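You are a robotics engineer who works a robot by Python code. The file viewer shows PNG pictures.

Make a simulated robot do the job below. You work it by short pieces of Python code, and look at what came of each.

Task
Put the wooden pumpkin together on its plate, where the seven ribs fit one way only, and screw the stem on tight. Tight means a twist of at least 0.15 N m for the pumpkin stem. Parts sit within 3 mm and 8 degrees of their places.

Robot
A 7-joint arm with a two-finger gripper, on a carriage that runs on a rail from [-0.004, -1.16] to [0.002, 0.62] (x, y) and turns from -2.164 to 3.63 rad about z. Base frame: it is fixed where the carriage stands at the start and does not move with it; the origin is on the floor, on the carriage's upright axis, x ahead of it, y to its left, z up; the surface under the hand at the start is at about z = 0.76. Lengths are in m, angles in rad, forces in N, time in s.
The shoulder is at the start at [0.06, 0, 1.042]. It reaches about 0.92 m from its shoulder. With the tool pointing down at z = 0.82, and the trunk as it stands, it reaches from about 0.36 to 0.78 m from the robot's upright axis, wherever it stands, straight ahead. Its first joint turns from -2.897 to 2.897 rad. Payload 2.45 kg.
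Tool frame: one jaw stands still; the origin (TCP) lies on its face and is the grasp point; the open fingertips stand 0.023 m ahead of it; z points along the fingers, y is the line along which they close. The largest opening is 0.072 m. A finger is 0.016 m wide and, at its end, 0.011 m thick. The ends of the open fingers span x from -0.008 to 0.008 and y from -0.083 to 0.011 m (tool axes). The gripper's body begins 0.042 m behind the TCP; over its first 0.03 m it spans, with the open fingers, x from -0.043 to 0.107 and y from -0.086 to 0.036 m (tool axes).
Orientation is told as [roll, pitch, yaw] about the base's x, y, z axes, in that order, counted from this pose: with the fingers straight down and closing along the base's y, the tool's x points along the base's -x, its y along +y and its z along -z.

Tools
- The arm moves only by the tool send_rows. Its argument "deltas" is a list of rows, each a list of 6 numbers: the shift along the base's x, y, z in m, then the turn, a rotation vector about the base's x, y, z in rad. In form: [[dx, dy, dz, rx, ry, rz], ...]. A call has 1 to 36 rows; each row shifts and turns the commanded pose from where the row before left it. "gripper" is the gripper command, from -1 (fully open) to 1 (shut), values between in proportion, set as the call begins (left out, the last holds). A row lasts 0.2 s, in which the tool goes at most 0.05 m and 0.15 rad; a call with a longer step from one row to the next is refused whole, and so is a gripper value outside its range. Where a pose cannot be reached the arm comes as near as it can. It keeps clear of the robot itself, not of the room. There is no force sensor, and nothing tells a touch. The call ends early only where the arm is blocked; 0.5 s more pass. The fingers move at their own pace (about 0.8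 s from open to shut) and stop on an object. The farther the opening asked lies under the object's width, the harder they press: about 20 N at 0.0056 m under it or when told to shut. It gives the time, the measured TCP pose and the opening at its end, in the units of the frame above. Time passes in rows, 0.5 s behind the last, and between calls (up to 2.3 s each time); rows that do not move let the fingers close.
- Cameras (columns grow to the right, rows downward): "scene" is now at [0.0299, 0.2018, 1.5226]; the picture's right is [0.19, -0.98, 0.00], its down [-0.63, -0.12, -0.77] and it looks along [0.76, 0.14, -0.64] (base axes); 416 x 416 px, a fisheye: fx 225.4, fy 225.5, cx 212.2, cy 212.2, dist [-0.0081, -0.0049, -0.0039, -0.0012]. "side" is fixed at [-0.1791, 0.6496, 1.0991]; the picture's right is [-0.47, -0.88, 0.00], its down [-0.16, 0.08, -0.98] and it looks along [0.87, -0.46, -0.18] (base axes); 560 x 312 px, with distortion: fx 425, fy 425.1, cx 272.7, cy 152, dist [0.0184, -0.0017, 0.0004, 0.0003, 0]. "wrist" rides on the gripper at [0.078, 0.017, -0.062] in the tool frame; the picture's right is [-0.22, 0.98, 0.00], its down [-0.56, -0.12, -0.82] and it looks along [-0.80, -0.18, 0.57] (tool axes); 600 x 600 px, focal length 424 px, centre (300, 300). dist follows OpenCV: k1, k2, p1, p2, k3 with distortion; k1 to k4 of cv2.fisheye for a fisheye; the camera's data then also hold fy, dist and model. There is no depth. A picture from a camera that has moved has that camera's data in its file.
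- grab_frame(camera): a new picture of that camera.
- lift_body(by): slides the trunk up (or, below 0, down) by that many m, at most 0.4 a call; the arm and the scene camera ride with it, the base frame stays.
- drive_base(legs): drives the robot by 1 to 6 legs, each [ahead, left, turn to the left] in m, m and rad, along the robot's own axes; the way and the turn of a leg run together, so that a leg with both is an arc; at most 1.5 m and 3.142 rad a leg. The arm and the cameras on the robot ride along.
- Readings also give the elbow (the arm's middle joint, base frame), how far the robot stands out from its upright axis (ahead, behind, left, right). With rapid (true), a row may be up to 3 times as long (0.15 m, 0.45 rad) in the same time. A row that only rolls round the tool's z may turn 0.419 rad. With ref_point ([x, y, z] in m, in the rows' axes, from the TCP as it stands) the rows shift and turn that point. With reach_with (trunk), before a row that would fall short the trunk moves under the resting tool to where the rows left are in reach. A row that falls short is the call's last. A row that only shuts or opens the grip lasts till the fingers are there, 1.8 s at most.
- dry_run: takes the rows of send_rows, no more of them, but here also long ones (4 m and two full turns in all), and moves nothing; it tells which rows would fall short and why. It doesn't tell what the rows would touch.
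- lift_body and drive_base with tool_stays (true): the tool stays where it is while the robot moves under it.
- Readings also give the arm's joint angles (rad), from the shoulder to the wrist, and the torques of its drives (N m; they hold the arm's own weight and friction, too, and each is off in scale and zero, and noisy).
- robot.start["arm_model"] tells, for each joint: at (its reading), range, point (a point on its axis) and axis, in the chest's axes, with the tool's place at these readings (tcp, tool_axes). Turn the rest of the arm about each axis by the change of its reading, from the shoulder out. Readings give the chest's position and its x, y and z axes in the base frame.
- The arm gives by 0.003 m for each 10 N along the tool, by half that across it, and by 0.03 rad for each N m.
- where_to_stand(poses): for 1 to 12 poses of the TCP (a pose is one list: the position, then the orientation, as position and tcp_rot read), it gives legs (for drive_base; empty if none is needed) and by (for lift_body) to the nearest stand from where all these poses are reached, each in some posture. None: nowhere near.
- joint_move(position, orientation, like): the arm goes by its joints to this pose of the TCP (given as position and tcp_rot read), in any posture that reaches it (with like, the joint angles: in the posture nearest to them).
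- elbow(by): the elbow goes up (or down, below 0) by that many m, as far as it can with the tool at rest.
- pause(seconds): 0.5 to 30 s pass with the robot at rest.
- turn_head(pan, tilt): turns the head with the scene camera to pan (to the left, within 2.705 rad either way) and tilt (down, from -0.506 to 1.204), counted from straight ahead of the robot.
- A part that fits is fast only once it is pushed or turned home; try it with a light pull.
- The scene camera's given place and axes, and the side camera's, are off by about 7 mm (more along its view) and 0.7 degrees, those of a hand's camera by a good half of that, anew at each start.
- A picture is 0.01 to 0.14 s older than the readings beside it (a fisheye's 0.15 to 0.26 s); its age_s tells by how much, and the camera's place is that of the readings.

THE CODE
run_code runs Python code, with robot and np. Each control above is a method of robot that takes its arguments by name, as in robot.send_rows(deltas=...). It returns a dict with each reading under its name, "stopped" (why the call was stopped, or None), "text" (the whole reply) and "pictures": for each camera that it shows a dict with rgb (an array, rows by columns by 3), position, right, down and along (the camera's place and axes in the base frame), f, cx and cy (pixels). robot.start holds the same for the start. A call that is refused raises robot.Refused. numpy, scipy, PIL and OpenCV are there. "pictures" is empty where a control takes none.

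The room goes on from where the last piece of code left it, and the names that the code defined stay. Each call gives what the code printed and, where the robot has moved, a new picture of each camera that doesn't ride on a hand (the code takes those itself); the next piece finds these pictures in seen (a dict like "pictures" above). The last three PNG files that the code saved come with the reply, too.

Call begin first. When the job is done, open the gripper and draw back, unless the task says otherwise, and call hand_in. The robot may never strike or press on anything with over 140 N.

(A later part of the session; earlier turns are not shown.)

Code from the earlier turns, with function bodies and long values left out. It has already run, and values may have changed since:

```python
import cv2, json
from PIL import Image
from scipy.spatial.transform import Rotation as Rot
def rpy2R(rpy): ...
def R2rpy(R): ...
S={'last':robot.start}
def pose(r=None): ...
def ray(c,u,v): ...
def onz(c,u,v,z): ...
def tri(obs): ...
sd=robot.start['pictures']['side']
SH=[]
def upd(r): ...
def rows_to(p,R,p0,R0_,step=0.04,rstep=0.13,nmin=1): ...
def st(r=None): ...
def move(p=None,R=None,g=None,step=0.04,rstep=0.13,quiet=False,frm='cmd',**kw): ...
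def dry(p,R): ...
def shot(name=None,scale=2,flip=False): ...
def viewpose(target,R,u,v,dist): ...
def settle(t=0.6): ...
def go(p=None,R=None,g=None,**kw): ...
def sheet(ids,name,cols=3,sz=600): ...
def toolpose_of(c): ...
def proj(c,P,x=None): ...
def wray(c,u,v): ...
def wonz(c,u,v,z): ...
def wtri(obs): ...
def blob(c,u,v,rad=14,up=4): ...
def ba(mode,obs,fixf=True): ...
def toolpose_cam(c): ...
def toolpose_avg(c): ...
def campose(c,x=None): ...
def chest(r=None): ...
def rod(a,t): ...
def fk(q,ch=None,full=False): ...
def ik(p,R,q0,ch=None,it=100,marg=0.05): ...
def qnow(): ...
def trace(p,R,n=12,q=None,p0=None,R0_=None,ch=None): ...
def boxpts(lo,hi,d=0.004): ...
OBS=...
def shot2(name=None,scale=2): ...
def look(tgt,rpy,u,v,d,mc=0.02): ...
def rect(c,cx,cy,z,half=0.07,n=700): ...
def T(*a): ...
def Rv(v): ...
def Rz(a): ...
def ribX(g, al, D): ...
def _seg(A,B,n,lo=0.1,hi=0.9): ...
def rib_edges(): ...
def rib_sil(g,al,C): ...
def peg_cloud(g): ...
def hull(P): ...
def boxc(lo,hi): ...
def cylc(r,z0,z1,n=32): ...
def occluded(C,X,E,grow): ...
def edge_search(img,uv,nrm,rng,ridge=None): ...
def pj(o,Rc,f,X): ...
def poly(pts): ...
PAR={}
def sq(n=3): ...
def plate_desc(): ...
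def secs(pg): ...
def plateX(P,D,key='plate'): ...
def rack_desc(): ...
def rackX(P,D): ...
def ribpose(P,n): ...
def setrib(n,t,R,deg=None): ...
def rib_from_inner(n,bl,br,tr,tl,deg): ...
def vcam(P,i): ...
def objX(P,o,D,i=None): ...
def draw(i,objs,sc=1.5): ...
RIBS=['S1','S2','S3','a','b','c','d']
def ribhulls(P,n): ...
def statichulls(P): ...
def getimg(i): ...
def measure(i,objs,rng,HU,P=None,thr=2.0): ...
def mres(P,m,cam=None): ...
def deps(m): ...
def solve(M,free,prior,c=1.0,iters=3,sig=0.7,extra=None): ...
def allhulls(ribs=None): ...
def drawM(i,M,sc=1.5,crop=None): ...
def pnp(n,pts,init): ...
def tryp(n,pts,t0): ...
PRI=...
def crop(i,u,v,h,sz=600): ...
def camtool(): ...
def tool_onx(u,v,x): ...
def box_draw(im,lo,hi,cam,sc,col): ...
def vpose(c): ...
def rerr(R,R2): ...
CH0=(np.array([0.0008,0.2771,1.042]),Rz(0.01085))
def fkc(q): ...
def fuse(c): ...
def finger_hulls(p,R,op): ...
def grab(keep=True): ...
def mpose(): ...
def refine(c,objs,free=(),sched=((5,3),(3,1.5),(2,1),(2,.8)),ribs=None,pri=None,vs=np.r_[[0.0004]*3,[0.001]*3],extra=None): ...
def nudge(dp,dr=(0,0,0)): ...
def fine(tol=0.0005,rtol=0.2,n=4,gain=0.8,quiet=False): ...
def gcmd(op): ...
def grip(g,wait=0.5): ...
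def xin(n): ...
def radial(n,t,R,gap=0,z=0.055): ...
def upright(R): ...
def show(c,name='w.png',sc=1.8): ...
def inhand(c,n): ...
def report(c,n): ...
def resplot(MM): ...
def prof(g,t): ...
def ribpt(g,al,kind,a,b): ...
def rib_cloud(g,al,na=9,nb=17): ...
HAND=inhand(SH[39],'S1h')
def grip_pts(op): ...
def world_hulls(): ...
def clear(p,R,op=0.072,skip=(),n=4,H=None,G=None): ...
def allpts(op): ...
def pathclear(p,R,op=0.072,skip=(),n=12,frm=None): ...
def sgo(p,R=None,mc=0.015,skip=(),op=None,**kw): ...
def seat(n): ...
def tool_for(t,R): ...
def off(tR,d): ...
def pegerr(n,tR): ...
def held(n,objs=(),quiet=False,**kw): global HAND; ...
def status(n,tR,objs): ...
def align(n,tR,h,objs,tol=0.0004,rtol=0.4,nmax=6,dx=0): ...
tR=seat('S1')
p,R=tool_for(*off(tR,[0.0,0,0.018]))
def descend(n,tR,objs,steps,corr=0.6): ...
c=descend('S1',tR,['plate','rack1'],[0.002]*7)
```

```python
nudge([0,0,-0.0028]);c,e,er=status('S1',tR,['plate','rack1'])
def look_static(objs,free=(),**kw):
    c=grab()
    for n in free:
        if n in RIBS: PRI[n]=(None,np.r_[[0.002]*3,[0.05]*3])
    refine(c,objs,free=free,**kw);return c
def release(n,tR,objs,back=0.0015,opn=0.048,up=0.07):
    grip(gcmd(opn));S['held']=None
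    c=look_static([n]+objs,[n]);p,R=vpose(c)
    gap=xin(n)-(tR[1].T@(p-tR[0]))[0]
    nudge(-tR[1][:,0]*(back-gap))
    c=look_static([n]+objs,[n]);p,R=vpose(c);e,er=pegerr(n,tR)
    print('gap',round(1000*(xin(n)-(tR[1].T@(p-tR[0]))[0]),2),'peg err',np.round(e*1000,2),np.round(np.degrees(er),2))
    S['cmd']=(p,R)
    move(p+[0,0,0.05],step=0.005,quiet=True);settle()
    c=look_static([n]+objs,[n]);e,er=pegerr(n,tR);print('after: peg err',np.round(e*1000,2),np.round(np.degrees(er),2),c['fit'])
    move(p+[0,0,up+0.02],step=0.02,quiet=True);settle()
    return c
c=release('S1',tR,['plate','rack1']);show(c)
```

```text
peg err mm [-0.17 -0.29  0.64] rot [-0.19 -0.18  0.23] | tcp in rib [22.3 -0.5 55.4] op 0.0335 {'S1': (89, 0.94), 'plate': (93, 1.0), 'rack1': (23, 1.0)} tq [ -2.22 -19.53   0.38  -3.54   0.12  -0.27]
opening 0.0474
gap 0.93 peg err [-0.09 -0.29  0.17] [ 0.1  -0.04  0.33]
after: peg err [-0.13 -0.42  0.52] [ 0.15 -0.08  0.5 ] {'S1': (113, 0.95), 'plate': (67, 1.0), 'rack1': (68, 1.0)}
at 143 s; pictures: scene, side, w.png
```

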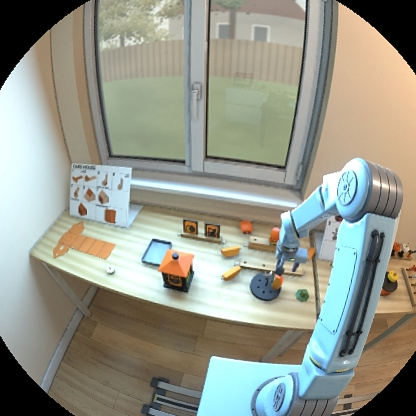

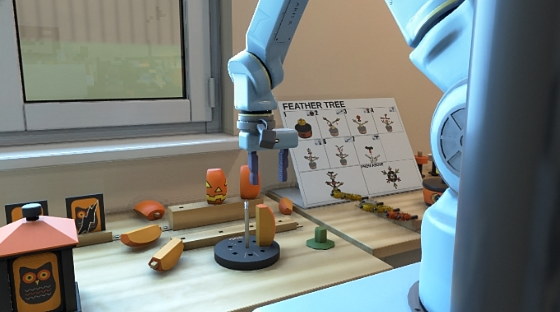

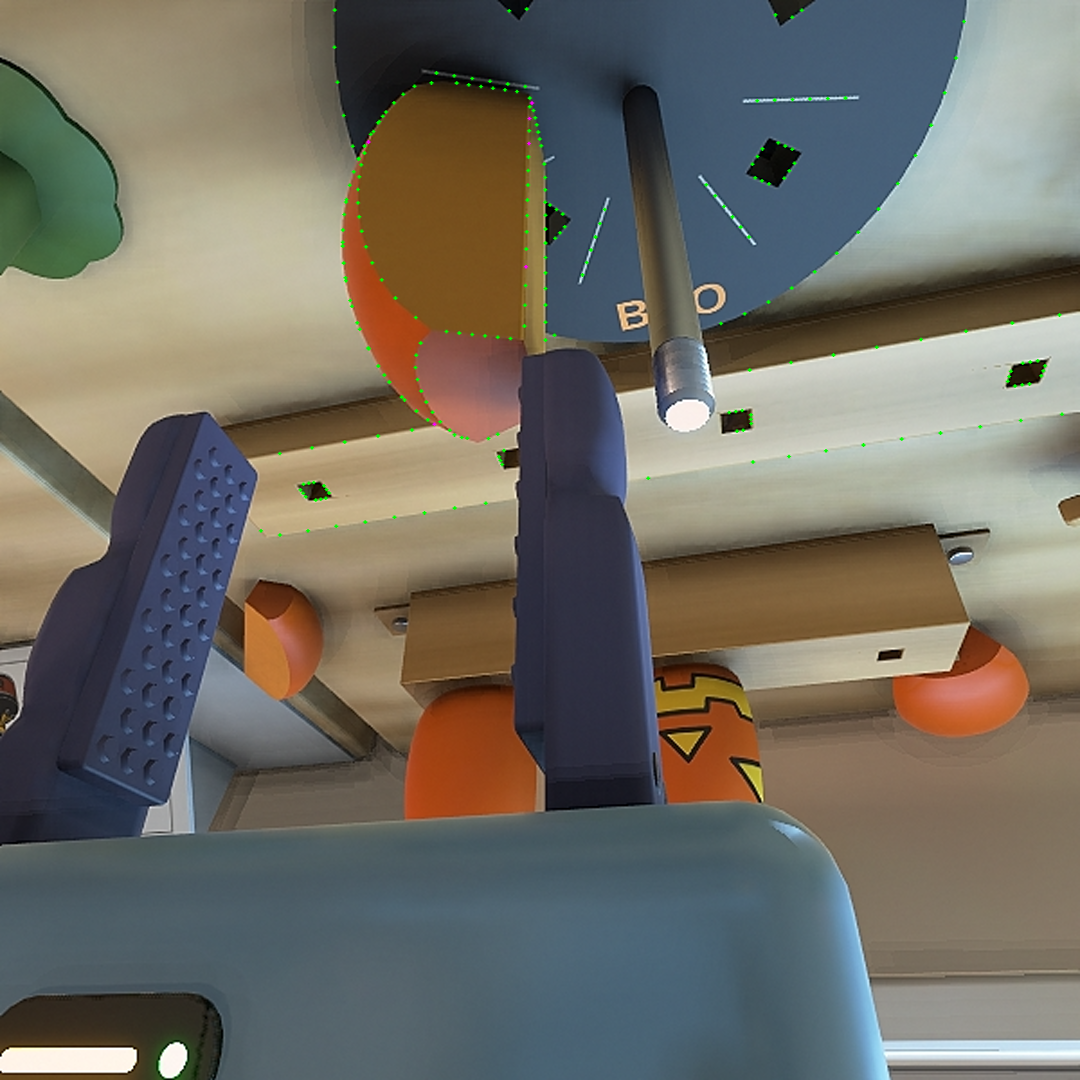

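```python
t,R=seat('S1');setrib('S1',t,R)
print('lantern base',wonz(SH[16],738/1.5,340/1.5,0.765),wonz(SH[16],792/1.5,510/1.5,0.765),wonz(SH[15],722/1.5,383/1.5,0.765))
for z in(0.865,0.875,0.885): print('eaves',z,wonz(SH[16],838/1.5,505/1.5,z),wonz(SH[16],884/1.5,710/1.5,z),wonz(SH[15],852/1.5,572/1.5,z),wonz(SH[15],896/1.5,773/1.5,z))
print('eave tri',tri([(sd,232/3,731/3),(SH[15],852/1.5,572/1.5)]))
print('knob',tri([(sd,95/3,617/3),(SH[15],752/1.5,852/1.5)]))
print('cards',wonz(SH[9],641/1.5,116/1.5,0.76),wonz(SH[9],702/1.5,93/1.5,0.76),wonz(SH[13],862/1.5,370/1.5,0.76),wtri([(SH[9],826/1.5,298/1.5),(SH[14],706/1.5,725/1.5),(SH[16],198/1.5,528/1.5)]))
print('tray',[wonz(SH[16],u/1.5,v/1.5,0.775) for u,v in[(585,625),(825,550),(858,680)]])
print('feathers',[wonz(SH[0],u/2,v/2,0.79) for u,v in[(122,158),(238,265),(216,357),(342,430)]])
print('sill',wtri([(SH[37],983/1.8,880/1.8) if False else (SH[36],975/1.8,882/1.8),(SH[37],1035/1.8,1040/1.8),(SH[17],832/1.5,665/1.5)]),wtri([(SH[36],945/1.8,800/1.8),(SH[37],1011/1.8,1015/1.8),(SH[17],797/1.5,625/1.5)]))
def lyinggrasp(n,roll,beta,dtip=0.006,xc=-0.003,gap=0.002,flip=False,zr=None):
    t,R=ribpose(PAR,n);za=R[:,2];h=-za;y=np.cross(h,[0,0,1.]);y/=np.linalg.norm(y)
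    if flip: y=-y
    dn=np.cross(h,y)*(-1 if flip else 1)
    y=y*np.cos(roll)+dn*np.sin(roll);dn=np.cross(h,y)*(-1 if flip else 1)
    z=np.cos(beta)*h+np.sin(beta)*dn;Rt=np.c_[np.cross(y,z),y,z]
    W=rib_cloud(PAR['g'],PAR['al'+n][0],41,79)@R.T+t;s=W@y
    P1=W[s>s.max()-0.00005].mean(0);P2=W[s<s.min()+0.00005].mean(0)
    if zr is not None: P1=P1+za*(zr-(P1-t)@za)
    p=P1+gap*y-xc*Rt[:,0]-(0.023-dtip)*z
    return p,Rt,Rt.T@(P1-p),Rt.T@(P2-p),R.T@(P1-t),R.T@(P2-t)
for n in 'abd':
    t,R=ribpose(PAR,n);print(n,'roll of rib',np.degrees(np.arcsin(R[2,1])),np.degrees(np.arcsin(R[2,0])))
    for roll in((0,5,9,11.5,13) if n!='d' else (0,6,12,17)):
        p,Rt,c1,c2,r1,r2=lyinggrasp(n,np.radians(roll),np.radians(45),zr=0.035 if n=='d' else None)
        print(roll,'c1',np.round(c1*1000,1),'c2',np.round(c2*1000,1),'rib',np.round(r1*1000,1),np.round(r2*1000,1),clear(p,Rt,0.055,skip=(n,),n=3))
```

```text
lantern base [0.5262 0.6317 0.765 ] [0.5239 0.7359 0.765 ] [0.4289 0.6312 0.765 ]
eaves 0.865 [0.5272 0.639  0.865 ] [0.5275 0.7523 0.865 ] [0.4218 0.6409 0.865 ] [0.4227 0.7556 0.865 ]
eaves 0.875 [0.5295 0.6287 0.875 ] [0.5299 0.7348 0.875 ] [0.4242 0.6287 0.875 ] [0.425 0.735 0.875]
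eaves 0.885 [0.5319 0.6185 0.885 ] [0.5322 0.7173 0.885 ] [0.4265 0.6165 0.885 ] [0.4273 0.7144 0.885 ]
eave tri (array([0.4251, 0.63  , 0.8755]), array([0.0013, 0.0013]))
knob (array([0.4752, 0.6793, 0.9204]), array([0.0009, 0.0009]))
cards [0.709  0.5362 0.76  ] [0.7055 0.5573 0.76  ] [0.7079 0.7497 0.76  ] (array([0.7196, 0.5662, 0.8645]), array([1.1753, 1.3196, 0.51  ]))
tray [array([0.6459, 0.7677, 0.775 ]), array([0.5159, 0.7589, 0.775 ]), array([0.5161, 0.8738, 0.775 ])]
feathers [array([0.4765, 0.0293, 0.79  ]), array([0.5371, 0.0506, 0.79  ]), array([0.5866, 0.006 , 0.79  ]), array([0.6537, 0.0498, 0.79  ])]
sill (array([0.8496, 0.1618, 0.9147]), array([15.7674, 16.1198,  8.7032])) (array([0.8438, 0.1709, 0.8994]), array([4.3017, 3.922 , 6.687 ]))
a roll of rib 12.375514405710923 -77.18217044579589
0 c1 [-3. -2. 17.] c2 [ -8.7 -38.8  22.7] rib [48.3 18.8 35.5] [ 48.2 -18.8  35.5] [(0.0042, 'fix', 'table'), (0.0042, 'mov', 'table'), (0.0114, 'body', 'rack1')]
5 c1 [-3. -2. 17.] c2 [-11.2 -37.9  24.5] rib [48.3 18.8 35. ] [ 48.1 -18.8  35.5] [(0.003, 'fix', 'table'), (0.0088, 'mov', 'table'), (0.0111, 'body', 'rack1')]
9 c1 [-3. -2. 17.] c2 [-12.  -37.   25.3] rib [48.3 18.8 35. ] [ 46.9 -18.3  35.5] [(0.0021, 'fix', 'table'), (0.0108, 'body', 'rack1'), (0.0125, 'mov', 'table')]
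11.5 c1 [-3. -2. 17.] c2 [  1.5 -37.4   2.6] rib [48.3 18.8 35. ] [21.7 -8.1 42. ] [(0.0016, 'fix', 'table'), (0.0107, 'body', 'rack1'), (0.0116, 'wrist', 'b')]
13 c1 [-3. -2. 17.] c2 [  0.9 -37.7   3.3] rib [48.3 18.8 35. ] [21.7 -8.1 42. ] [(0.0013, 'fix', 'table'), (0.0103, 'wrist', 'b'), (0.0106, 'body', 'rack1')]
b roll of rib 12.495718504455045 -77.07883653921263
0 c1 [-3. -2. 17.] c2 [ -9.2 -42.   23.2] rib [47.6 20.5 35. ] [ 47.5 -20.5  35. ] [(0.0, 'body', 'cards'), (0.0, 'mov', 'cards'), (0.0, 'wrist', 'lantern')]
5 c1 [-3. -2. 17.] c2 [-11.6 -41.1  25.6] rib [47.6 20.5 35. ] [ 47.5 -20.4  35. ] [(0.0, 'body', 'cards'), (0.0, 'mov', 'cards'), (0.0, 'wrist', 'lantern')]
9 c1 [-3. -2. 17.] c2 [-13.4 -40.1  27.4] rib [47.6 20.5 35. ] [ 47.3 -20.4  35. ] [(0.0, 'body', 'cards'), (0.0, 'mov', 'cards'), (0.0, 'wrist', 'lantern')]
11.5 c1 [-3. -2. 17.] c2 [-16.8 -39.4  20.9] rib [47.6 20.5 35. ] [ 43.8 -18.8  42. ] [(0.0, 'body', 'cards'), (0.0, 'mov', 'cards'), (0.0, 'wrist', 'lantern')]
13 c1 [-3. -2. 17.] c2 [ -0.2 -39.8   4.3] rib [47.6 20.5 35. ] [21.5 -8.9 42. ] [(0.0, 'body', 'cards'), (0.0, 'mov', 'cards'), (0.0, 'wrist', 'lantern')]
d roll of rib -73.02375687628493 16.97623425900165
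0 c1 [-3. -2. 17.] c2 [ -4.9 -37.7  18.7] rib [22.4 -6.2 35. ] [55.7  6.7 35.1] [(-0.0063, 'body', 'S3'), (0.0, 'body', 'rack2'), (0.0, 'cam', 'sheet')]
6 c1 [-3. -2. 17.] c2 [ -6.1 -37.3  19.8] rib [22.4 -6.2 35. ] [56.2  4.6 35.2] [(-0.0007, 'body', 'S3'), (0.0, 'cam', 'sheet'), (0.0004, 'body', 'rack2')]
12 c1 [-3. -2. 17.] c2 [ -6.8 -36.8  20.7] rib [22.4 -6.2 35. ] [56.6  2.1 35. ] [(0.0, 'cam', 'sheet'), (0.0031, 'body', 'S3'), (0.0052, 'fix', 'table')]
17 c1 [-3. -2. 17.] c2 [ -3.  -36.3  16.9] rib [22.4  0.  35. ] [56.7 -0.1 35. ] [(0.0, 'cam', 'sheet'), (0.0007, 'fix', 'table'), (0.0032, 'cam', 'feathers')]
at 143 s; pictures: none, as the robot has not moved
```

```python
for k in('sheet','lantern','cards','feathers'): OBS.pop(k)
OBS.update(lantern=([0.42,0.624,0.75],[0.534,0.74,0.88]),cardrack=([0.703,0.534,0.75],[0.737,0.775,0.778]),cards=([0.716,0.563,0.75],[0.727,0.75,0.867]),
  feathers=([0.42,-0.08,0.75],[0.68,0.058,0.815]),tray=([0.51,0.75,0.75],[0.65,0.88,0.78]),tab1=([0.597,0.455,0.75],[0.625,0.478,0.765]),tab2=([0.713,0.435,0.75],[0.74,0.458,0.765]),tab3=([0.713,0.195,0.75],[0.74,0.215,0.765]))
XH={'sheet':hull(np.array([[x,y,z] for y in(-0.35,0.1) for x,z in[(0.695,0.759),(0.842,1.035),(0.895,1.035),(0.895,0.759)]])),
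 'roof':hull(np.vstack([boxc([0.42,0.624,0.87],[0.534,0.74,0.88]),boxc([0.462,0.667,0.9],[0.492,0.697,0.925])]))}
_wh=world_hulls
def world_hulls(): return dict(_wh(),**XH)
def armclear(q,n=2):
    p,R,pts,axs=fk(q,CH0,True);out=[]
    C=[(pts[5],0.062),(pts[5]-axs[4]*0.05,0.06)]+[(pts[5]+(pts[4]-pts[5])*s,0.05) for s in(.4,.6,.8,1)]+[(pts[3],0.085)]
    W=np.array([c for c,_ in C]);r=np.array([r for _,r in C])
    for k,(lo,hi) in OBS.items(): out.append((round(float((np.linalg.norm(np.maximum(0,np.maximum(np.array(lo)-W,W-np.array(hi))),axis=1)-r).min()),4),'arm',k))
    for k,E in world_hulls().items(): out.append((round(float(((W@E[:,:3].T+E[:,3]).max(1)-r).min()),4),'arm',k))
    return sorted(out)[:n]
def sgo(p,R=None,mc=0.015,skip=(),op=None,**kw):
    R=S['cmd'][1] if R is None else R;op=op or S['last']['opening']
    q,e=trace(p,R); assert e<1e-3,('reach',e,q)
    cl=pathclear(p,R,op,skip); assert cl[0]>=mc,cl
    ac=armclear(q,1)[0]; assert ac[0]>0.005,ac
    assert move(p,R,quiet=True,**kw);settle();pm,Rm=mpose()
    print('at',np.round(pm,4),'err',np.round((pm-p)*1000,1),rerr(Rm,R),'clear',cl,'q',np.round(qnow(),2))
def vfine(n,objs,target,tol=0.0007,nmax=3,free=True):
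    # servo the tool to target(n) using the wrist picture of rib n
    for k in range(nmax+1):
        c=look_static([n]+objs,[n] if free else []);p,R=vpose(c);pt,Rt=target();e=pt-p;er=Rot.from_matrix(Rt@R.T).as_rotvec()
        print(' tool err (tool axes)',np.round(-R.T@e*1000,2),np.round(-np.degrees(er),2),c['fit'])
        if (np.abs(e).max()<tol and np.degrees(np.abs(er).max())<0.5) or k==nmax: break
        assert np.linalg.norm(e)<0.01,e
        nudge(0.8*e,0.8*er)
    S['cmd']=(p,R);return c
def pick_standing(n,objs,dy=0.0,z=0.055):
    global HAND
    def tg(gap,up=0):
        t,R=ribpose(PAR,n);t=t+R@[PAR['g'][8],0,0];R=upright(R);t=t-R@[PAR['g'][8],0,0];p,Rg=radial(n,t,R,gap,z+up);return p+R[:,1]*dy,Rg
    sgo(*tg(0.004,0.062),mc=0.008,step=0.02)
    vfine(n,objs,lambda:tg(0.004,0.062),tol=0.0012,nmax=2)
    sgo(*tg(0.004),mc=0.002,step=0.008)
    c=vfine(n,objs,lambda:tg(0.0),nmax=3)
    grip(gcmd(0.044),0.5);grip(1)
    HAND=inhand(c,n);S['held']=n;c=held(n,objs)
    move(S['cmd'][0]+[0,0,0.02],step=0.003,quiet=True);settle()
    c=held(n,objs);print('rib z',ribpose(PAR,n)[0][2]);return c
t,R=ribpose(PAR,'S3');p,Rg=radial('S3',t,upright(R),0.004)
sgo(S['cmd'][0]+[0,0,0.04],mc=0.01)
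sgo(p+[-0.02,0,0.11],Rg,g=gcmd(0.056))
c=pick_standing('S3',['S2','d','rack1']);show(c)
```

```text
at [0.5136 0.3241 0.9597] err [ 2.2  1.3 -1.3] [-0.04 -0.23 -0.06] clear (0.0331, 'fix', 'rod') q [ 0.06  0.52  0.2   1.99 -0.36  0.77  0.08]
at [0.724  0.2451 0.9687] err [ 1.1  1.9 -0.4] [-0.15  0.16  0.28] clear (0.0521, 'wrist', 'sheet') q [-0.04  0.96 -0.22  1.03 -0.2   1.38  1.02]
at [0.7425 0.2434 0.9193] err [-0.3  0.2 -1.8] [-0.08  0.24  0.22] clear (0.0159, 'fix', 'S3') q [-0.03  1.08 -0.22  0.94 -0.18  1.36  1.03]
 tool err (tool axes) [ 0.04 -0.    1.46] [-0.1   0.23  0.28] {'S3': (119, 0.97), 'd': (43, 1.0), 'rack1': (29, 1.0)}
 tool err (tool axes) [ 0.07 -0.05 -0.51] [-0.11  0.22 -0.15] {'S3': (118, 0.99), 'd': (45, 1.0), 'rack1': (30, 1.0)}
at [0.7427 0.2432 0.8607] err [-0.1  0.   1.6] [-0.06 -0.38 -0.05] clear (0.0039, 'fix', 'S3') q [-0.02  1.15 -0.2   0.97 -0.12  1.22  1.08]
 tool err (tool axes) [-0.39  3.7  -0.99] [-0.07 -0.39 -0.11] {'S3': (99, 0.96), 'd': (21, 0.95), 'rack1': (18, 1.0)}
 tool err (tool axes) [-0.1   0.4  -1.11] [-0.1   0.04  0.19] {'S3': (95, 0.97), 'S2': (3, 1.0), 'd': (27, 0.96), 'rack1': (19, 1.0)}
 tool err (tool axes) [ 0.07  1.46 -0.1 ] [-0.11  0.09  0.16] {'S3': (96, 0.94), 'S2': (3, 1.0), 'd': (25, 1.0), 'rack1': (19, 1.0)}
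 tool err (tool axes) [-0.15  0.46  0.81] [-0.08  0.1  -0.35] {'S3': (94, 0.95), 'S2': (3, 1.0), 'd': (29, 0.97), 'rack1': (17, 1.0)}
opening 0.0435
opening 0.0355
S3 tcp in rib mm [20.37  0.2  54.  ] xin 20.01 rot vs radial [-0.09  0.03 -0.3 ] peg tip in tool [  0.16 -12.89  66.02] {'S3': (94, 0.94), 'S2': (4, 1.0), 'd': (31, 0.97), 'rack1': (23, 1.0)}
S3 tcp in rib mm [20.34  0.14 54.05] xin 20.01 rot vs radial [-0.08  0.   -0.26] peg tip in tool [  0.09 -12.94  66.07] {'S3': (93, 0.96), 'd': (30, 0.97), 'rack1': (27, 1.0)}
rib z 0.8260773637188878
at 161 s; pictures: scene, side, w.png
```

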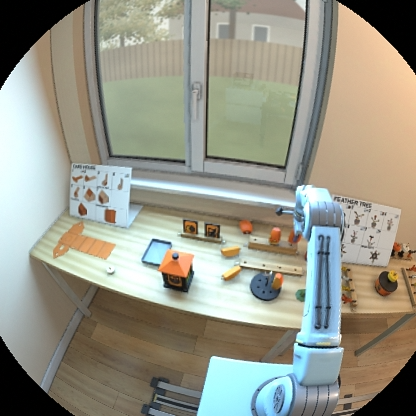

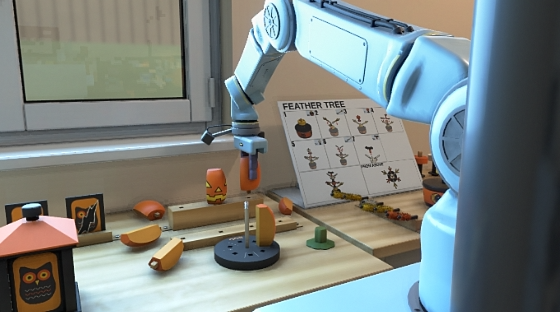

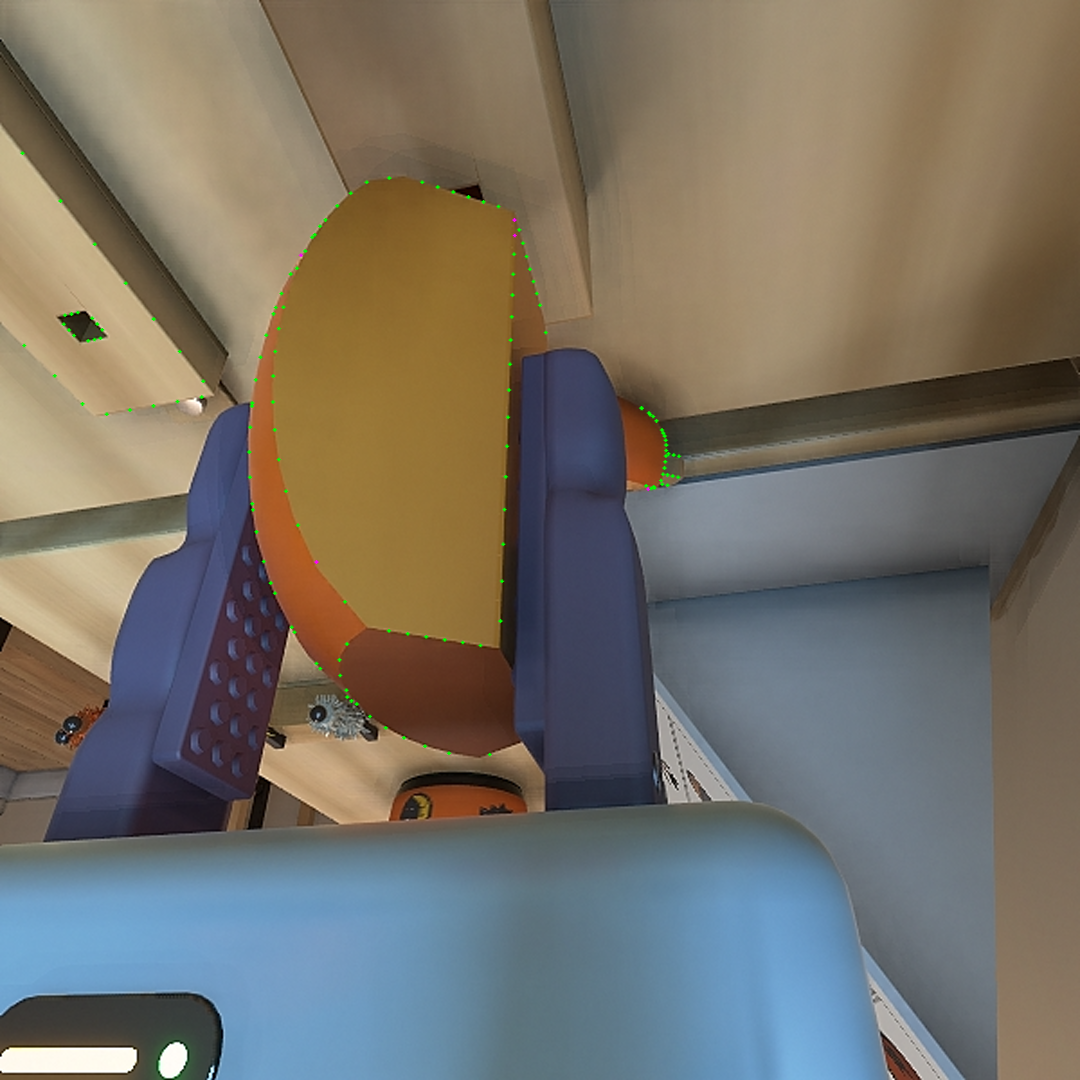

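```python
PLACED=['S1']
def to_plate(n,dy=0.0,dx=0.008):
    tR=seat(n);objs=['plate','rack1']+PLACED
    p=S['cmd'][0].copy();p[2]=0.975;sgo(p,mc=0.004,step=0.02)
    sgo(*tool_for(*off(tR,[dx,dy,0.13])),step=0.03,rstep=0.1)
    c=align(n,off(tR,[dx,dy,0]),0.105,objs,tol=0.0012,rtol=0.6,nmax=0) if False else None
    fine(tol=0.001,rtol=0.3,n=2)
    sgo(*tool_for(*off(tR,[dx,dy,0.10])),mc=0.003,step=0.015)
    c,e,er=status(n,tR,objs);print('view shift',np.round((vpose(c)[0]-c['fp'])*1000,2))
    assert np.linalg.norm(vpose(c)[0]-c['fp'])<0.002 and abs(e[1]-dy)<0.002 and abs(e[0]-dx)<0.0025
    sgo(*tool_for(*off(tR,[dx,dy,0.02])),mc=0.002,step=0.008)
    c,e,er=status(n,tR,objs);S['cmd']=vpose(c)
    return tR,objs,c
tR,objs,c=to_plate('S3',dy=-0.001)
c=align('S3',tR,0.016,objs,dx=0.002,tol=0.0007,nmax=2)
c=align('S3',tR,0.0145,objs);show(c)
```

```text
at [0.7376 0.2432 0.9758] err [-1.7  0.1  0.8] [0.02 0.06 0.01] clear (0.0161, 'rib', 'rack2') q [-0.02  1.   -0.2   0.92 -0.24  1.47  1.02]
at [0.4863 0.3289 0.9592] err [-3.5  1.1 -0.9] [ 0.28 -0.15  0.36] clear (0.0287, 'rib', 'rod') q [-0.14  0.46 -0.05  2.08 -0.13  0.69  0.84]
fine 2 err mm [ 1.12 -0.62  0.3 ] [-0.18 -0.22 -0.17]
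at [0.4902 0.3264 0.9291] err [ 0.3 -1.4 -0.9] [-0.19 -0.2  -0.08] clear (0.0176, 'rib', 'S1') q [-0.15  0.53 -0.05  2.09 -0.11  0.6   0.87]
peg err mm [ 8.32  1.38 99.43] rot [ 0.27  0.09 -0.06] | tcp in rib [20.3  0.1 54.1] op 0.0355 {'S3': (94, 0.94), 'plate': (49, 1.0), 'rack1': (70, 1.0), 'S1': (91, 0.99)} tq [ -0.56 -17.2   -0.99  -5.64  -0.1   -0.01]
view shift [ 0.52 -0.45  0.42]
Traceback (most recent call last):
  File "code42", line 14, in <module>
    tR,objs,c=to_plate('S3',dy=-0.001)
              ~~~~~~~~^^^^^^^^^^^^^^^^
  File "code42", line 10, in to_plate
    assert np.linalg.norm(vpose(c)[0]-c['fp'])<0.002 and abs(e[1]-dy)<0.002 and abs(e[0]-dx)<0.0025
           ^^^^^^^^^^^^^^^^^^^^^^^^^^^^^^^^^^^^^^^^^^^^^^^^^^^^^^^^^^^^^^^^^^^^^^^^^^^^^^^^^^^^^^^^
AssertionError
at 170 s; pictures: scene, side
```

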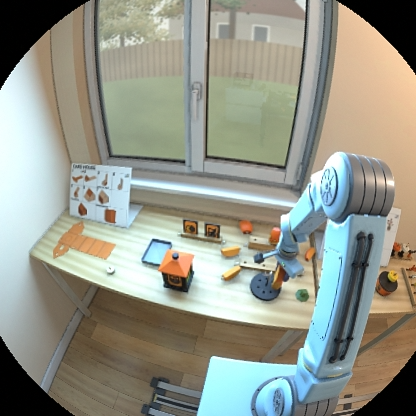

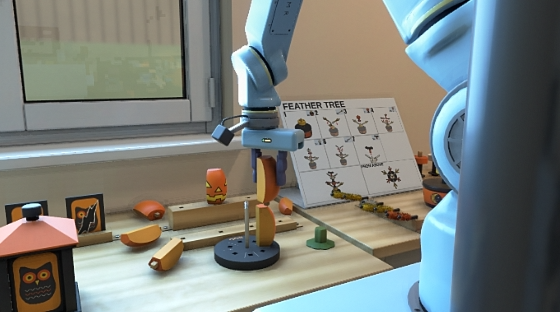

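```python
def stage_down(n,tR,objs,dx=0.008,dy=0.0,hs=(0.1,0.075,0.05,0.03,0.018)):
    for h in hs:
        e,er=pegerr(n,tR);d=np.array([dx,dy,h])-e;d[:2]*=0.7
        S['cmd']=mpose();move(S['cmd'][0]+tR[1]@d,step=0.008,quiet=True);settle(0.5)
        c,e,er=status(n,tR,objs)
        assert np.linalg.norm(vpose(c)[0]-c['fp'])<0.002
        if np.abs(e[:2]-[dx,dy]).max()>0.0015: c=align(n,off(tR,[0,dy,0]),h,objs,tol=0.001,rtol=0.6,nmax=2,dx=dx)
    S['cmd']=vpose(c);return c
def to_plate(n,dy=0.0,dx=0.008):
    tR=seat(n);objs=['plate','rack1']+PLACED
    p=S['cmd'][0].copy();p[2]=0.975;sgo(p,mc=0.004,step=0.02)
    sgo(*tool_for(*off(tR,[dx,dy,0.13])),step=0.03,rstep=0.1)
    fine(tol=0.001,rtol=0.3,n=2);c,e,er=status(n,tR,objs)
    assert np.linalg.norm(vpose(c)[0]-c['fp'])<0.002
    return tR,objs,stage_down(n,tR,objs,dx,dy)
tR=seat('S3');objs=['plate','rack1']+PLACED
c=stage_down('S3',tR,objs,dy=-0.001)
c=align('S3',tR,0.016,objs,dx=0.002,tol=0.0007,nmax=2)
c=align('S3',tR,0.0145,objs);show(c)
```

```text
peg err mm [  7.83   0.5  100.37] rot [ 0.3   0.11 -0.11] | tcp in rib [20.3  0.1 54.1] op 0.0355 {'S3': (94, 0.94), 'plate': (50, 1.0), 'rack1': (71, 1.0), 'S1': (91, 0.98)} tq [ -0.24 -16.97  -1.5   -5.04  -0.09  -0.03]
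peg err mm [  7.82   1.51 100.38] rot [ 0.31  0.11 -0.15] | tcp in rib [20.3  0.1 54. ] op 0.0355 {'S3': (94, 0.93), 'plate': (50, 1.0), 'rack1': (71, 1.0), 'S1': (91, 0.98)} tq [ -0.24 -16.97  -1.5   -5.04  -0.09  -0.03]
peg err mm [  7.23   0.19 100.06] rot [ 0.27  0.12 -0.08] | tcp in rib [20.3  0.1 54.1] op 0.0355 {'S3': (94, 0.93), 'plate': (52, 1.0), 'rack1': (71, 1.0), 'S1': (84, 1.0)} tq [ -0.57 -16.91  -0.92  -5.87  -0.05  -0.08]
peg err mm [ 9.09 -0.96 76.68] rot [ 0.26  0.1  -0.08] | tcp in rib [20.3  0.1 54.1] op 0.0355 {'S3': (94, 0.96), 'plate': (58, 1.0), 'rack1': (71, 1.0), 'S1': (61, 0.97)} tq [ -0.71 -17.6   -0.9   -4.09  -0.15  -0.11]
peg err mm [ 8.71 -0.8  48.33] rot [ 0.24  0.13 -0.07] | tcp in rib [20.3  0.1 54.1] op 0.0355 {'S3': (94, 0.96), 'plate': (72, 1.0), 'rack1': (59, 1.0), 'S1': (52, 0.98)} tq [ -0.99 -17.78  -1.3   -3.98  -0.07  -0.1 ]
peg err mm [ 7.73 -1.36 30.13] rot [ 0.24  0.12 -0.07] | tcp in rib [20.3  0.1 54.1] op 0.0355 {'S3': (94, 0.95), 'plate': (87, 1.0), 'rack1': (35, 1.0), 'S1': (45, 0.91)} tq [ -0.59 -18.71  -1.37  -4.01  -0.08  -0.01]
peg err mm [ 7.56 -1.35 18.87] rot [ 0.24  0.12 -0.02] | tcp in rib [20.3  0.1 54.1] op 0.0355 {'S3': (94, 0.95), 'plate': (87, 1.0), 'rack1': (30, 1.0), 'S1': (41, 0.95)} tq [ -0.41 -19.2   -0.96  -3.97  -0.02  -0.06]
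peg err mm [ 7.56 -1.35 18.87] rot [ 0.24  0.12 -0.02] | tcp in rib [20.3  0.1 54.1] op 0.0355 {'S3': (94, 0.95), 'plate': (87, 1.0), 'rack1': (30, 1.0), 'S1': (41, 0.95)} tq [ -0.41 -19.2   -0.96  -3.97  -0.02  -0.06]
peg err mm [ 3.19 -0.62 16.76] rot [ 0.24  0.1  -0.05] | tcp in rib [20.3  0.1 54.1] op 0.0355 {'S3': (94, 0.95), 'plate': (84, 1.0), 'rack1': (32, 1.0), 'S1': (32, 0.94)} tq [ -0.35 -18.86  -1.46  -3.63  -0.08  -0.14]
peg err mm [ 1.39  0.25 16.47] rot [ 0.26  0.18 -0.02] | tcp in rib [20.3  0.1 54.1] op 0.0355 {'S3': (94, 0.96), 'plate': (83, 1.0), 'rack1': (31, 1.0), 'S1': (17, 1.0)} tq [ -0.9  -18.95  -1.4   -3.71  -0.04  -0.11]
peg err mm [ 1.39  0.25 16.47] rot [ 0.25  0.18 -0.01] | tcp in rib [20.3  0.1 54.1] op 0.0355 {'S3': (94, 0.95), 'plate': (83, 1.0), 'rack1': (31, 1.0), 'S1': (17, 1.0)} tq [ -0.9  -18.95  -1.4   -3.71  -0.04  -0.11]
peg err mm [-0.36 -0.44 14.94] rot [-0.42 -0.09 -0.05] | tcp in rib [20.3  0.1 54.1] op 0.0355 {'S3': (94, 0.96), 'plate': (88, 1.0), 'rack1': (33, 1.0), 'S1': (12, 1.0)} tq [ -0.98 -19.27  -1.1   -3.69  -0.03  -0.08]
peg err mm [ 0.73 -0.54 14.89] rot [ 0.02 -0.26 -0.08] | tcp in rib [20.3  0.1 54.1] op 0.0355 {'S3': (94, 0.96), 'plate': (87, 1.0), 'rack1': (33, 1.0), 'S1': (13, 1.0)} tq [ -0.68 -19.01  -1.39  -3.94  -0.09   0.  ]
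peg err mm [-0.55  0.02 14.64] rot [ 0.23  0.18 -0.09] | tcp in rib [20.3  0.1 54.1] op 0.0355 {'S3': (94, 0.95), 'plate': (88, 1.0), 'rack1': (33, 1.0), 'S1': (13, 0.92)} tq [ -0.41 -18.97  -1.04  -3.66  -0.08  -0.07]
peg err mm [ 0.78  0.6  14.41] rot [ 0.25  0.16 -0.02] | tcp in rib [20.3  0.1 54.1] op 0.0355 {'S3': (94, 0.96), 'plate': (84, 1.0), 'rack1': (33, 1.0), 'S1': (14, 1.0)} tq [ -1.04 -19.35  -0.8   -3.64  -0.03  -0.09]
peg err mm [ 0.58 -0.09 14.33] rot [-0.16  0.04 -0.04] | tcp in rib [20.3  0.1 54.1] op 0.0355 {'S3': (94, 0.96), 'plate': (87, 1.0), 'rack1': (33, 1.0), 'S1': (13, 1.0)} tq [ -0.61 -19.13  -0.84  -3.73  -0.09  -0.04]
peg err mm [ 0.57 -0.11 14.32] rot [-0.16  0.05 -0.06] | tcp in rib [20.3  0.1 54.1] op 0.0355 {'S3': (94, 0.96), 'plate': (87, 1.0), 'rack1': (33, 1.0), 'S1': (13, 1.0)} tq [ -0.68 -19.62  -1.39  -3.75  -0.12  -0.02]
at 186 s; pictures: scene, side, w.png
```

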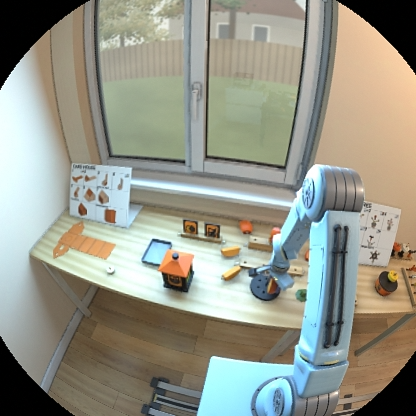

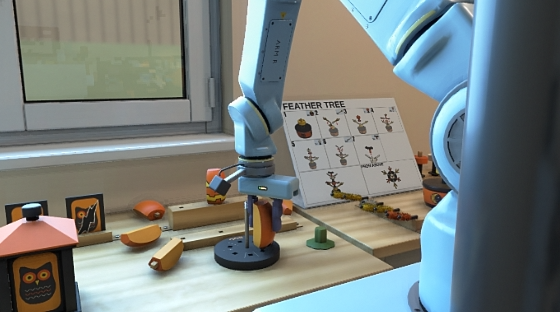

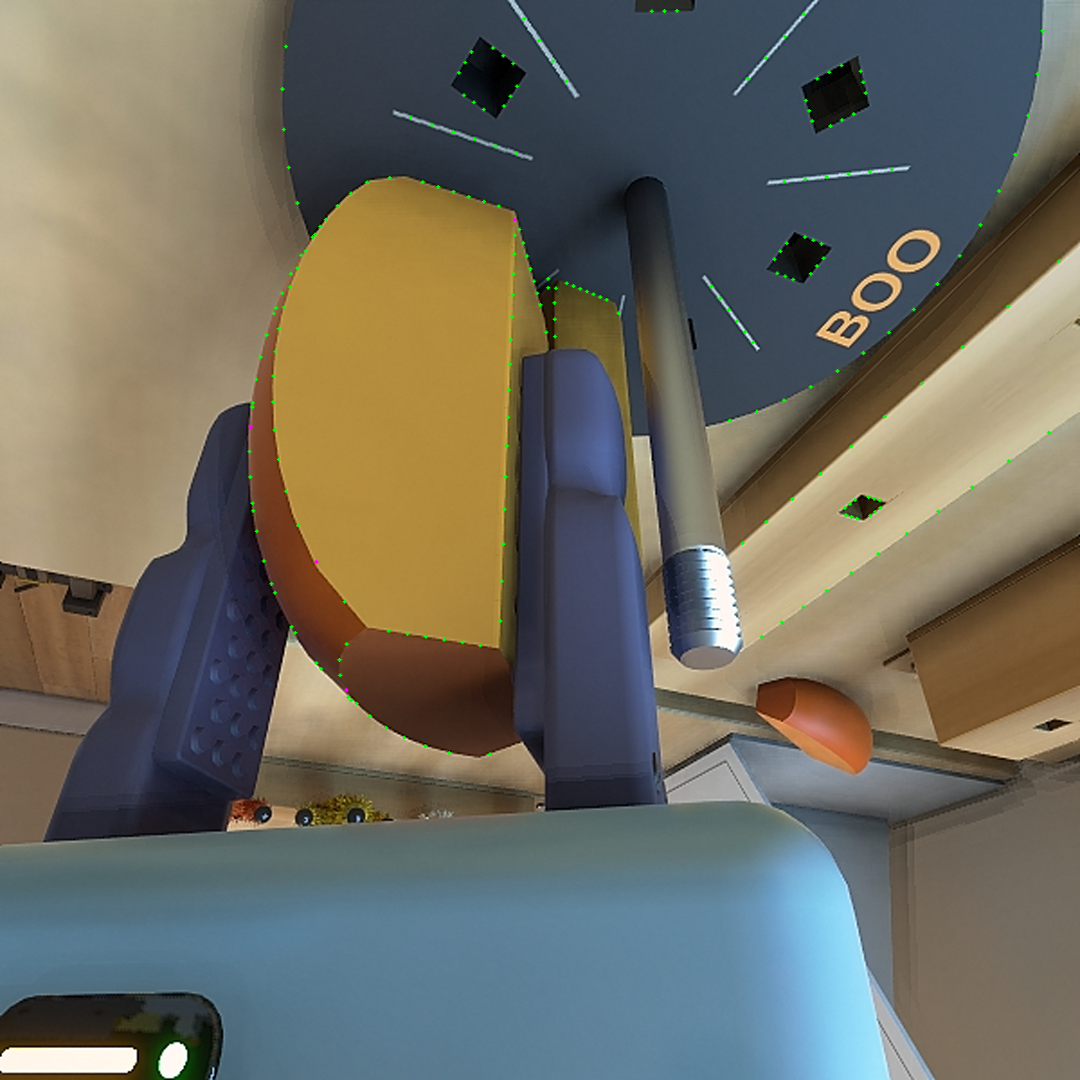

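```python
def status(n,tR,objs):
    c=held(n,objs,quiet=True);e,er=pegerr(n,tR);th,Rh=HAND
    print('peg',np.round(e*1000,1),'rot',np.round(np.degrees(er),1),'tcp',np.round(-Rh.T@th*1000,1),'op',c['op'],'fit',c['fit'].get(n),c['fit'].get('plate') or c['fit'].get('rack1'),'tq2',c['tq'][1])
    return c,e,er
def insert(n,tR,objs):
    c=descend(n,tR,objs,[0.002,0.002,0.002,0.003,0.003],corr=0.5)
    if S['lag']>0.003: return False,c
    for k in range(3):
        e=pegerr(n,tR)[0]
        nudge([0,0,-min(0.003,e[2]+0.0005)]);c,e,er=status(n,tR,objs)
        if e[2]<0.0006: break
    S['cmd']=vpose(c)
    return e[2]<0.0008,c
ok,c=insert('S3',tR,objs)
if ok: c=release('S3',tR,objs,back=0.0007);PLACED.append('S3')
show(c)
```

```text
peg [-0.8 -0.6 12.2] rot [-0.2  0.1 -0.1] tcp [20.3  0.1 54.1] op 0.0355 fit (94, 0.95) (88, 1.0) tq2 -19.3
peg [-0.4  0.3 11.1] rot [-0.2  0.1 -0.1] tcp [20.3  0.1 54.1] op 0.0355 fit (94, 0.94) (89, 1.0) tq2 -19.38
peg [ 0.3 -0.   8.7] rot [-0.2  0.  -0.1] tcp [20.3  0.1 54.1] op 0.0355 fit (94, 0.95) (90, 1.0) tq2 -19.11
peg [-0.2  0.2  6.2] rot [-0.2 -0.  -0.1] tcp [20.3  0.1 54.1] op 0.0355 fit (94, 0.96) (91, 1.0) tq2 -19.66
peg [-0.2  0.2  3.4] rot [-0.2  0.  -0.1] tcp [20.3  0.1 54.1] op 0.0355 fit (94, 0.94) (92, 1.0) tq2 -19.99
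peg [-0.2  0.2  0.1] rot [-0.1  0.  -0. ] tcp [20.4  0.1 54.1] op 0.0355 fit (92, 0.96) (93, 1.0) tq2 -18.81
opening 0.0474
gap 0.71 peg err [0.3  0.15 0.07] [ 0.   -0.04 -0.38]
after: peg err [-0.13  0.11  0.15] [ 0.01 -0.02 -0.27] {'S3': (97, 0.97), 'plate': (55, 1.0), 'rack1': (68, 1.0), 'S1': (22, 0.95)}
at 198 s; pictures: scene, side, w.png
```

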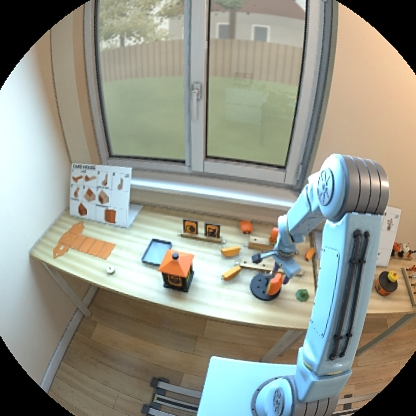

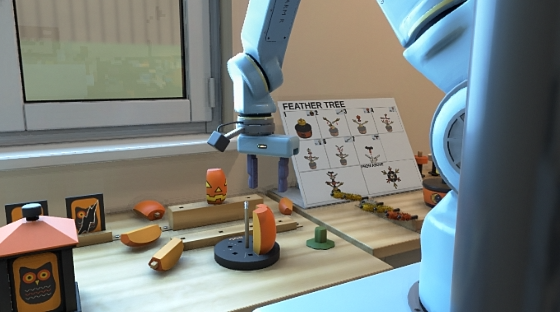

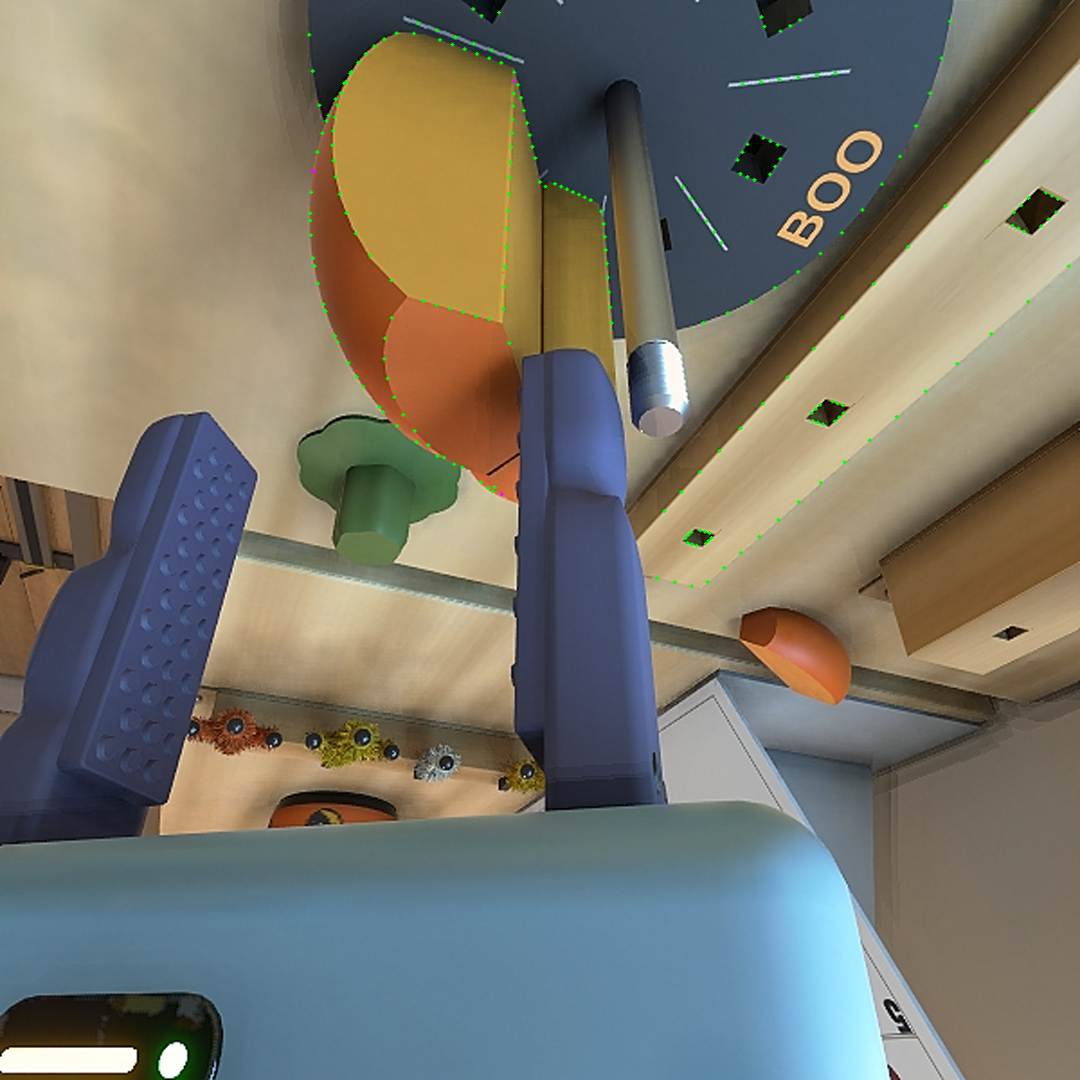

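```python
setrib('S3',*seat('S3'))
def rackseat(k,o):
    R=Rz(PAR['rack1'][3]+o*np.pi/2);h=PAR['rack1'][:3]+Rz(PAR['rack1'][3])@[0,PAR['r1g'][k],0];return h-R@[PAR['g'][8],0,0],R
def chain(poses,q=None,frm=None):
    pc,Rc=frm or S['cmd'];q=qnow() if q is None else q;w_=0;qs=[]
    for p,R in poses:
        q,e=trace(p,R,n=10,q=q,p0=pc,R0_=Rc,ch=CH0);w_=max(w_,e);pc,Rc=p,R;qs.append(q)
    return qs,w_
def search_place(n,p,Rt,op):
    global HAND
    t,R=ribpose(PAR,n);keep=HAND,S['held'];HAND=(Rt.T@(t-p),Rt.T@R);S['held']=n;out=[]
    for k in range(4):
        for o in range(4):
            pp,Rp=tool_for(*rackseat(k,o));cl=clear(pp,Rp,op,skip=(('rib','rack1'),),n=2)
            if cl[0][0]>0.008: out.append((k,o,pp,Rp,cl))
    HAND,S['held']=keep;return out
for roll,beta in[(8,45),(12,45),(15,45),(12,40),(12,50)]:
    p,Rt,c1,c2,r1,r2=lyinggrasp('d',np.radians(roll),np.radians(beta),zr=0.035,dtip=0.008,xc=0)
    qs,e=chain([(p+[-0.05,0.05,0.15],Rt),(p,Rt)])
    print(roll,beta,'c2',np.round(c2*1000,1),clear(p,Rt,0.05,skip=('d',),n=5),'ik',round(e,4),np.round(qs[-1],2),armclear(qs[-1],1))
p,Rt,c1,c2,r1,r2=lyinggrasp('d',np.radians(12),np.radians(45),zr=0.035,dtip=0.008,xc=0)
qs,e=chain([(p+[-0.05,0.05,0.15],Rt),(p,Rt),(p+[-0.08,0.08,0.2],Rt)])
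for k,o,pp,Rp,cl in search_place('d',p,Rt,0.05):
    q2,e=chain([(pp+[0,0,0.15],Rp),(pp,Rp)],qs[-1],(p+[-0.08,0.08,0.2],Rt));print(k,o,'toolz',np.round(Rp[:,2],2),cl,'ik',round(e,4),np.round(q2[-1],2),armclear(q2[-1],1))
```

```text
8 45 c2 [ -3.3 -37.1  18.3] [(0.0003, 'body', 'rack2'), (0.0031, 'fix', 'table'), (0.0064, 'fix', 'table2'), (0.0074, 'mov', 'table'), (0.009, 'fix', 'sheet')] ik 0.0 [ 0.68  1.27  0.75  1.67  0.96 -0.91  2.48] [(0.067, 'arm', 'stem')]
12 45 c2 [ -3.8 -36.8  18.7] [(0.0024, 'fix', 'table'), (0.0031, 'body', 'rack2'), (0.0063, 'fix', 'table2'), (0.0091, 'fix', 'sheet'), (0.0109, 'mov', 'table')] ik 0.0 [ 0.76  1.34  0.86  1.68  0.92 -0.94  2.46] [(0.0632, 'arm', 'stem')]
15 45 c2 [ -4.3 -36.5  19.2] [(0.0019, 'fix', 'table'), (0.0062, 'fix', 'table2'), (0.0068, 'body', 'rack2'), (0.0092, 'fix', 'sheet'), (0.0117, 'body', 'table')] ik 0.0 [ 0.81  1.39  0.94  1.69  0.88 -0.96  2.44] [(0.06, 'arm', 'stem')]
12 40 c2 [ -4.1 -36.8  18.4] [(0.0008, 'body', 'rack2'), (0.0029, 'fix', 'table'), (0.0063, 'fix', 'table2'), (0.0077, 'body', 'table'), (0.009, 'fix', 'sheet')] ik 0.0 [ 0.8   1.41  0.94  1.71  0.84 -1.1   2.51] [(0.0484, 'arm', 'stem')]
12 50 c2 [ -3.4 -36.8  19.1] [(0.0019, 'fix', 'table'), (0.006, 'body', 'rack2'), (0.0063, 'fix', 'table2'), (0.0091, 'fix', 'sheet'), (0.0109, 'mov', 'table')] ik 0.0 [ 0.7   1.26  0.75  1.65  1.   -0.76  2.4 ] [(0.0775, 'arm', 'stem')]
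at 198 s; pictures: none, as the robot has not moved
```

```python
sgo(S['cmd'][0]+[0,0,0.04],mc=0.01)
sgo([0.46,0.42,0.99],rpy2R([0,0,np.radians(-110)]))
sv=robot.grab_frame(camera='side')['pictures']['side'];p,R=mpose()
def sproj(c,X):
    K=np.array([[c['f'],0,c['cx']],[0,c['fy'],c['cy']],[0,0,1]]);Rc=np.stack([c['right'],c['down'],c['along']],1)
    return cv2.projectPoints((np.atleast_2d(X)-c['position'])@Rc,np.zeros(3),np.zeros(3),K,np.array(c['dist'],float))[0][:,0]
def side_rect(sv,p,R,y,shift=(0,0)):
    xs=np.arange(0.15,-0.12,-0.0004);zs=np.arange(-0.27,0.04,0.0004);Z,X=np.meshgrid(zs,xs,indexing='ij')
    uv=(sproj(sv,np.c_[X.ravel(),np.full(X.size,y),Z.ravel()]@R.T+p)+shift).reshape(*X.shape,2).astype(np.float32)
    im=cv2.remap(sv['rgb'],uv[...,0],uv[...,1],cv2.INTER_CUBIC)
    for x in np.arange(-0.1,0.15,0.02): cv2.line(im,(int((0.15-x)/.0004),0),(int((0.15-x)/.0004),im.shape[0]),(0,255,0) if abs(x)>1e-6 else (255,0,0),1);cv2.putText(im,'%d'%round(x*1000),(int((0.15-x)/.0004),12),0,.4,(255,255,255))
    for z in np.arange(-0.26,0.04,0.02): cv2.line(im,(0,int((z+.27)/.0004)),(im.shape[1],int((z+.27)/.0004)),(0,255,0) if abs(z)>1e-6 else (255,0,0),1);cv2.putText(im,'%d'%round(z*1000),(0,int((z+.27)/.0004)),0,.4,(255,255,255))
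    return im
Image.fromarray(side_rect(sv,p,R,0.01)).save('w.png')
```

```text
at [0.4972 0.3309 0.9586] err [-0.9 -0.9 -1.1] [ 0.01 -0.02 -0.01] clear (0.0317, 'fix', 'rod') q [-0.14  0.48 -0.04  2.04 -0.16  0.72  0.86]
at [0.4592 0.4194 0.989 ] err [-0.8 -0.6 -1. ] [-0.06  0.14  0.03] clear (0.0676, 'fix', 'rod') q [-0.58  0.41 -0.31  2.07 -0.01  0.8   1.86]
at 202 s; pictures: scene, side, w.png
```

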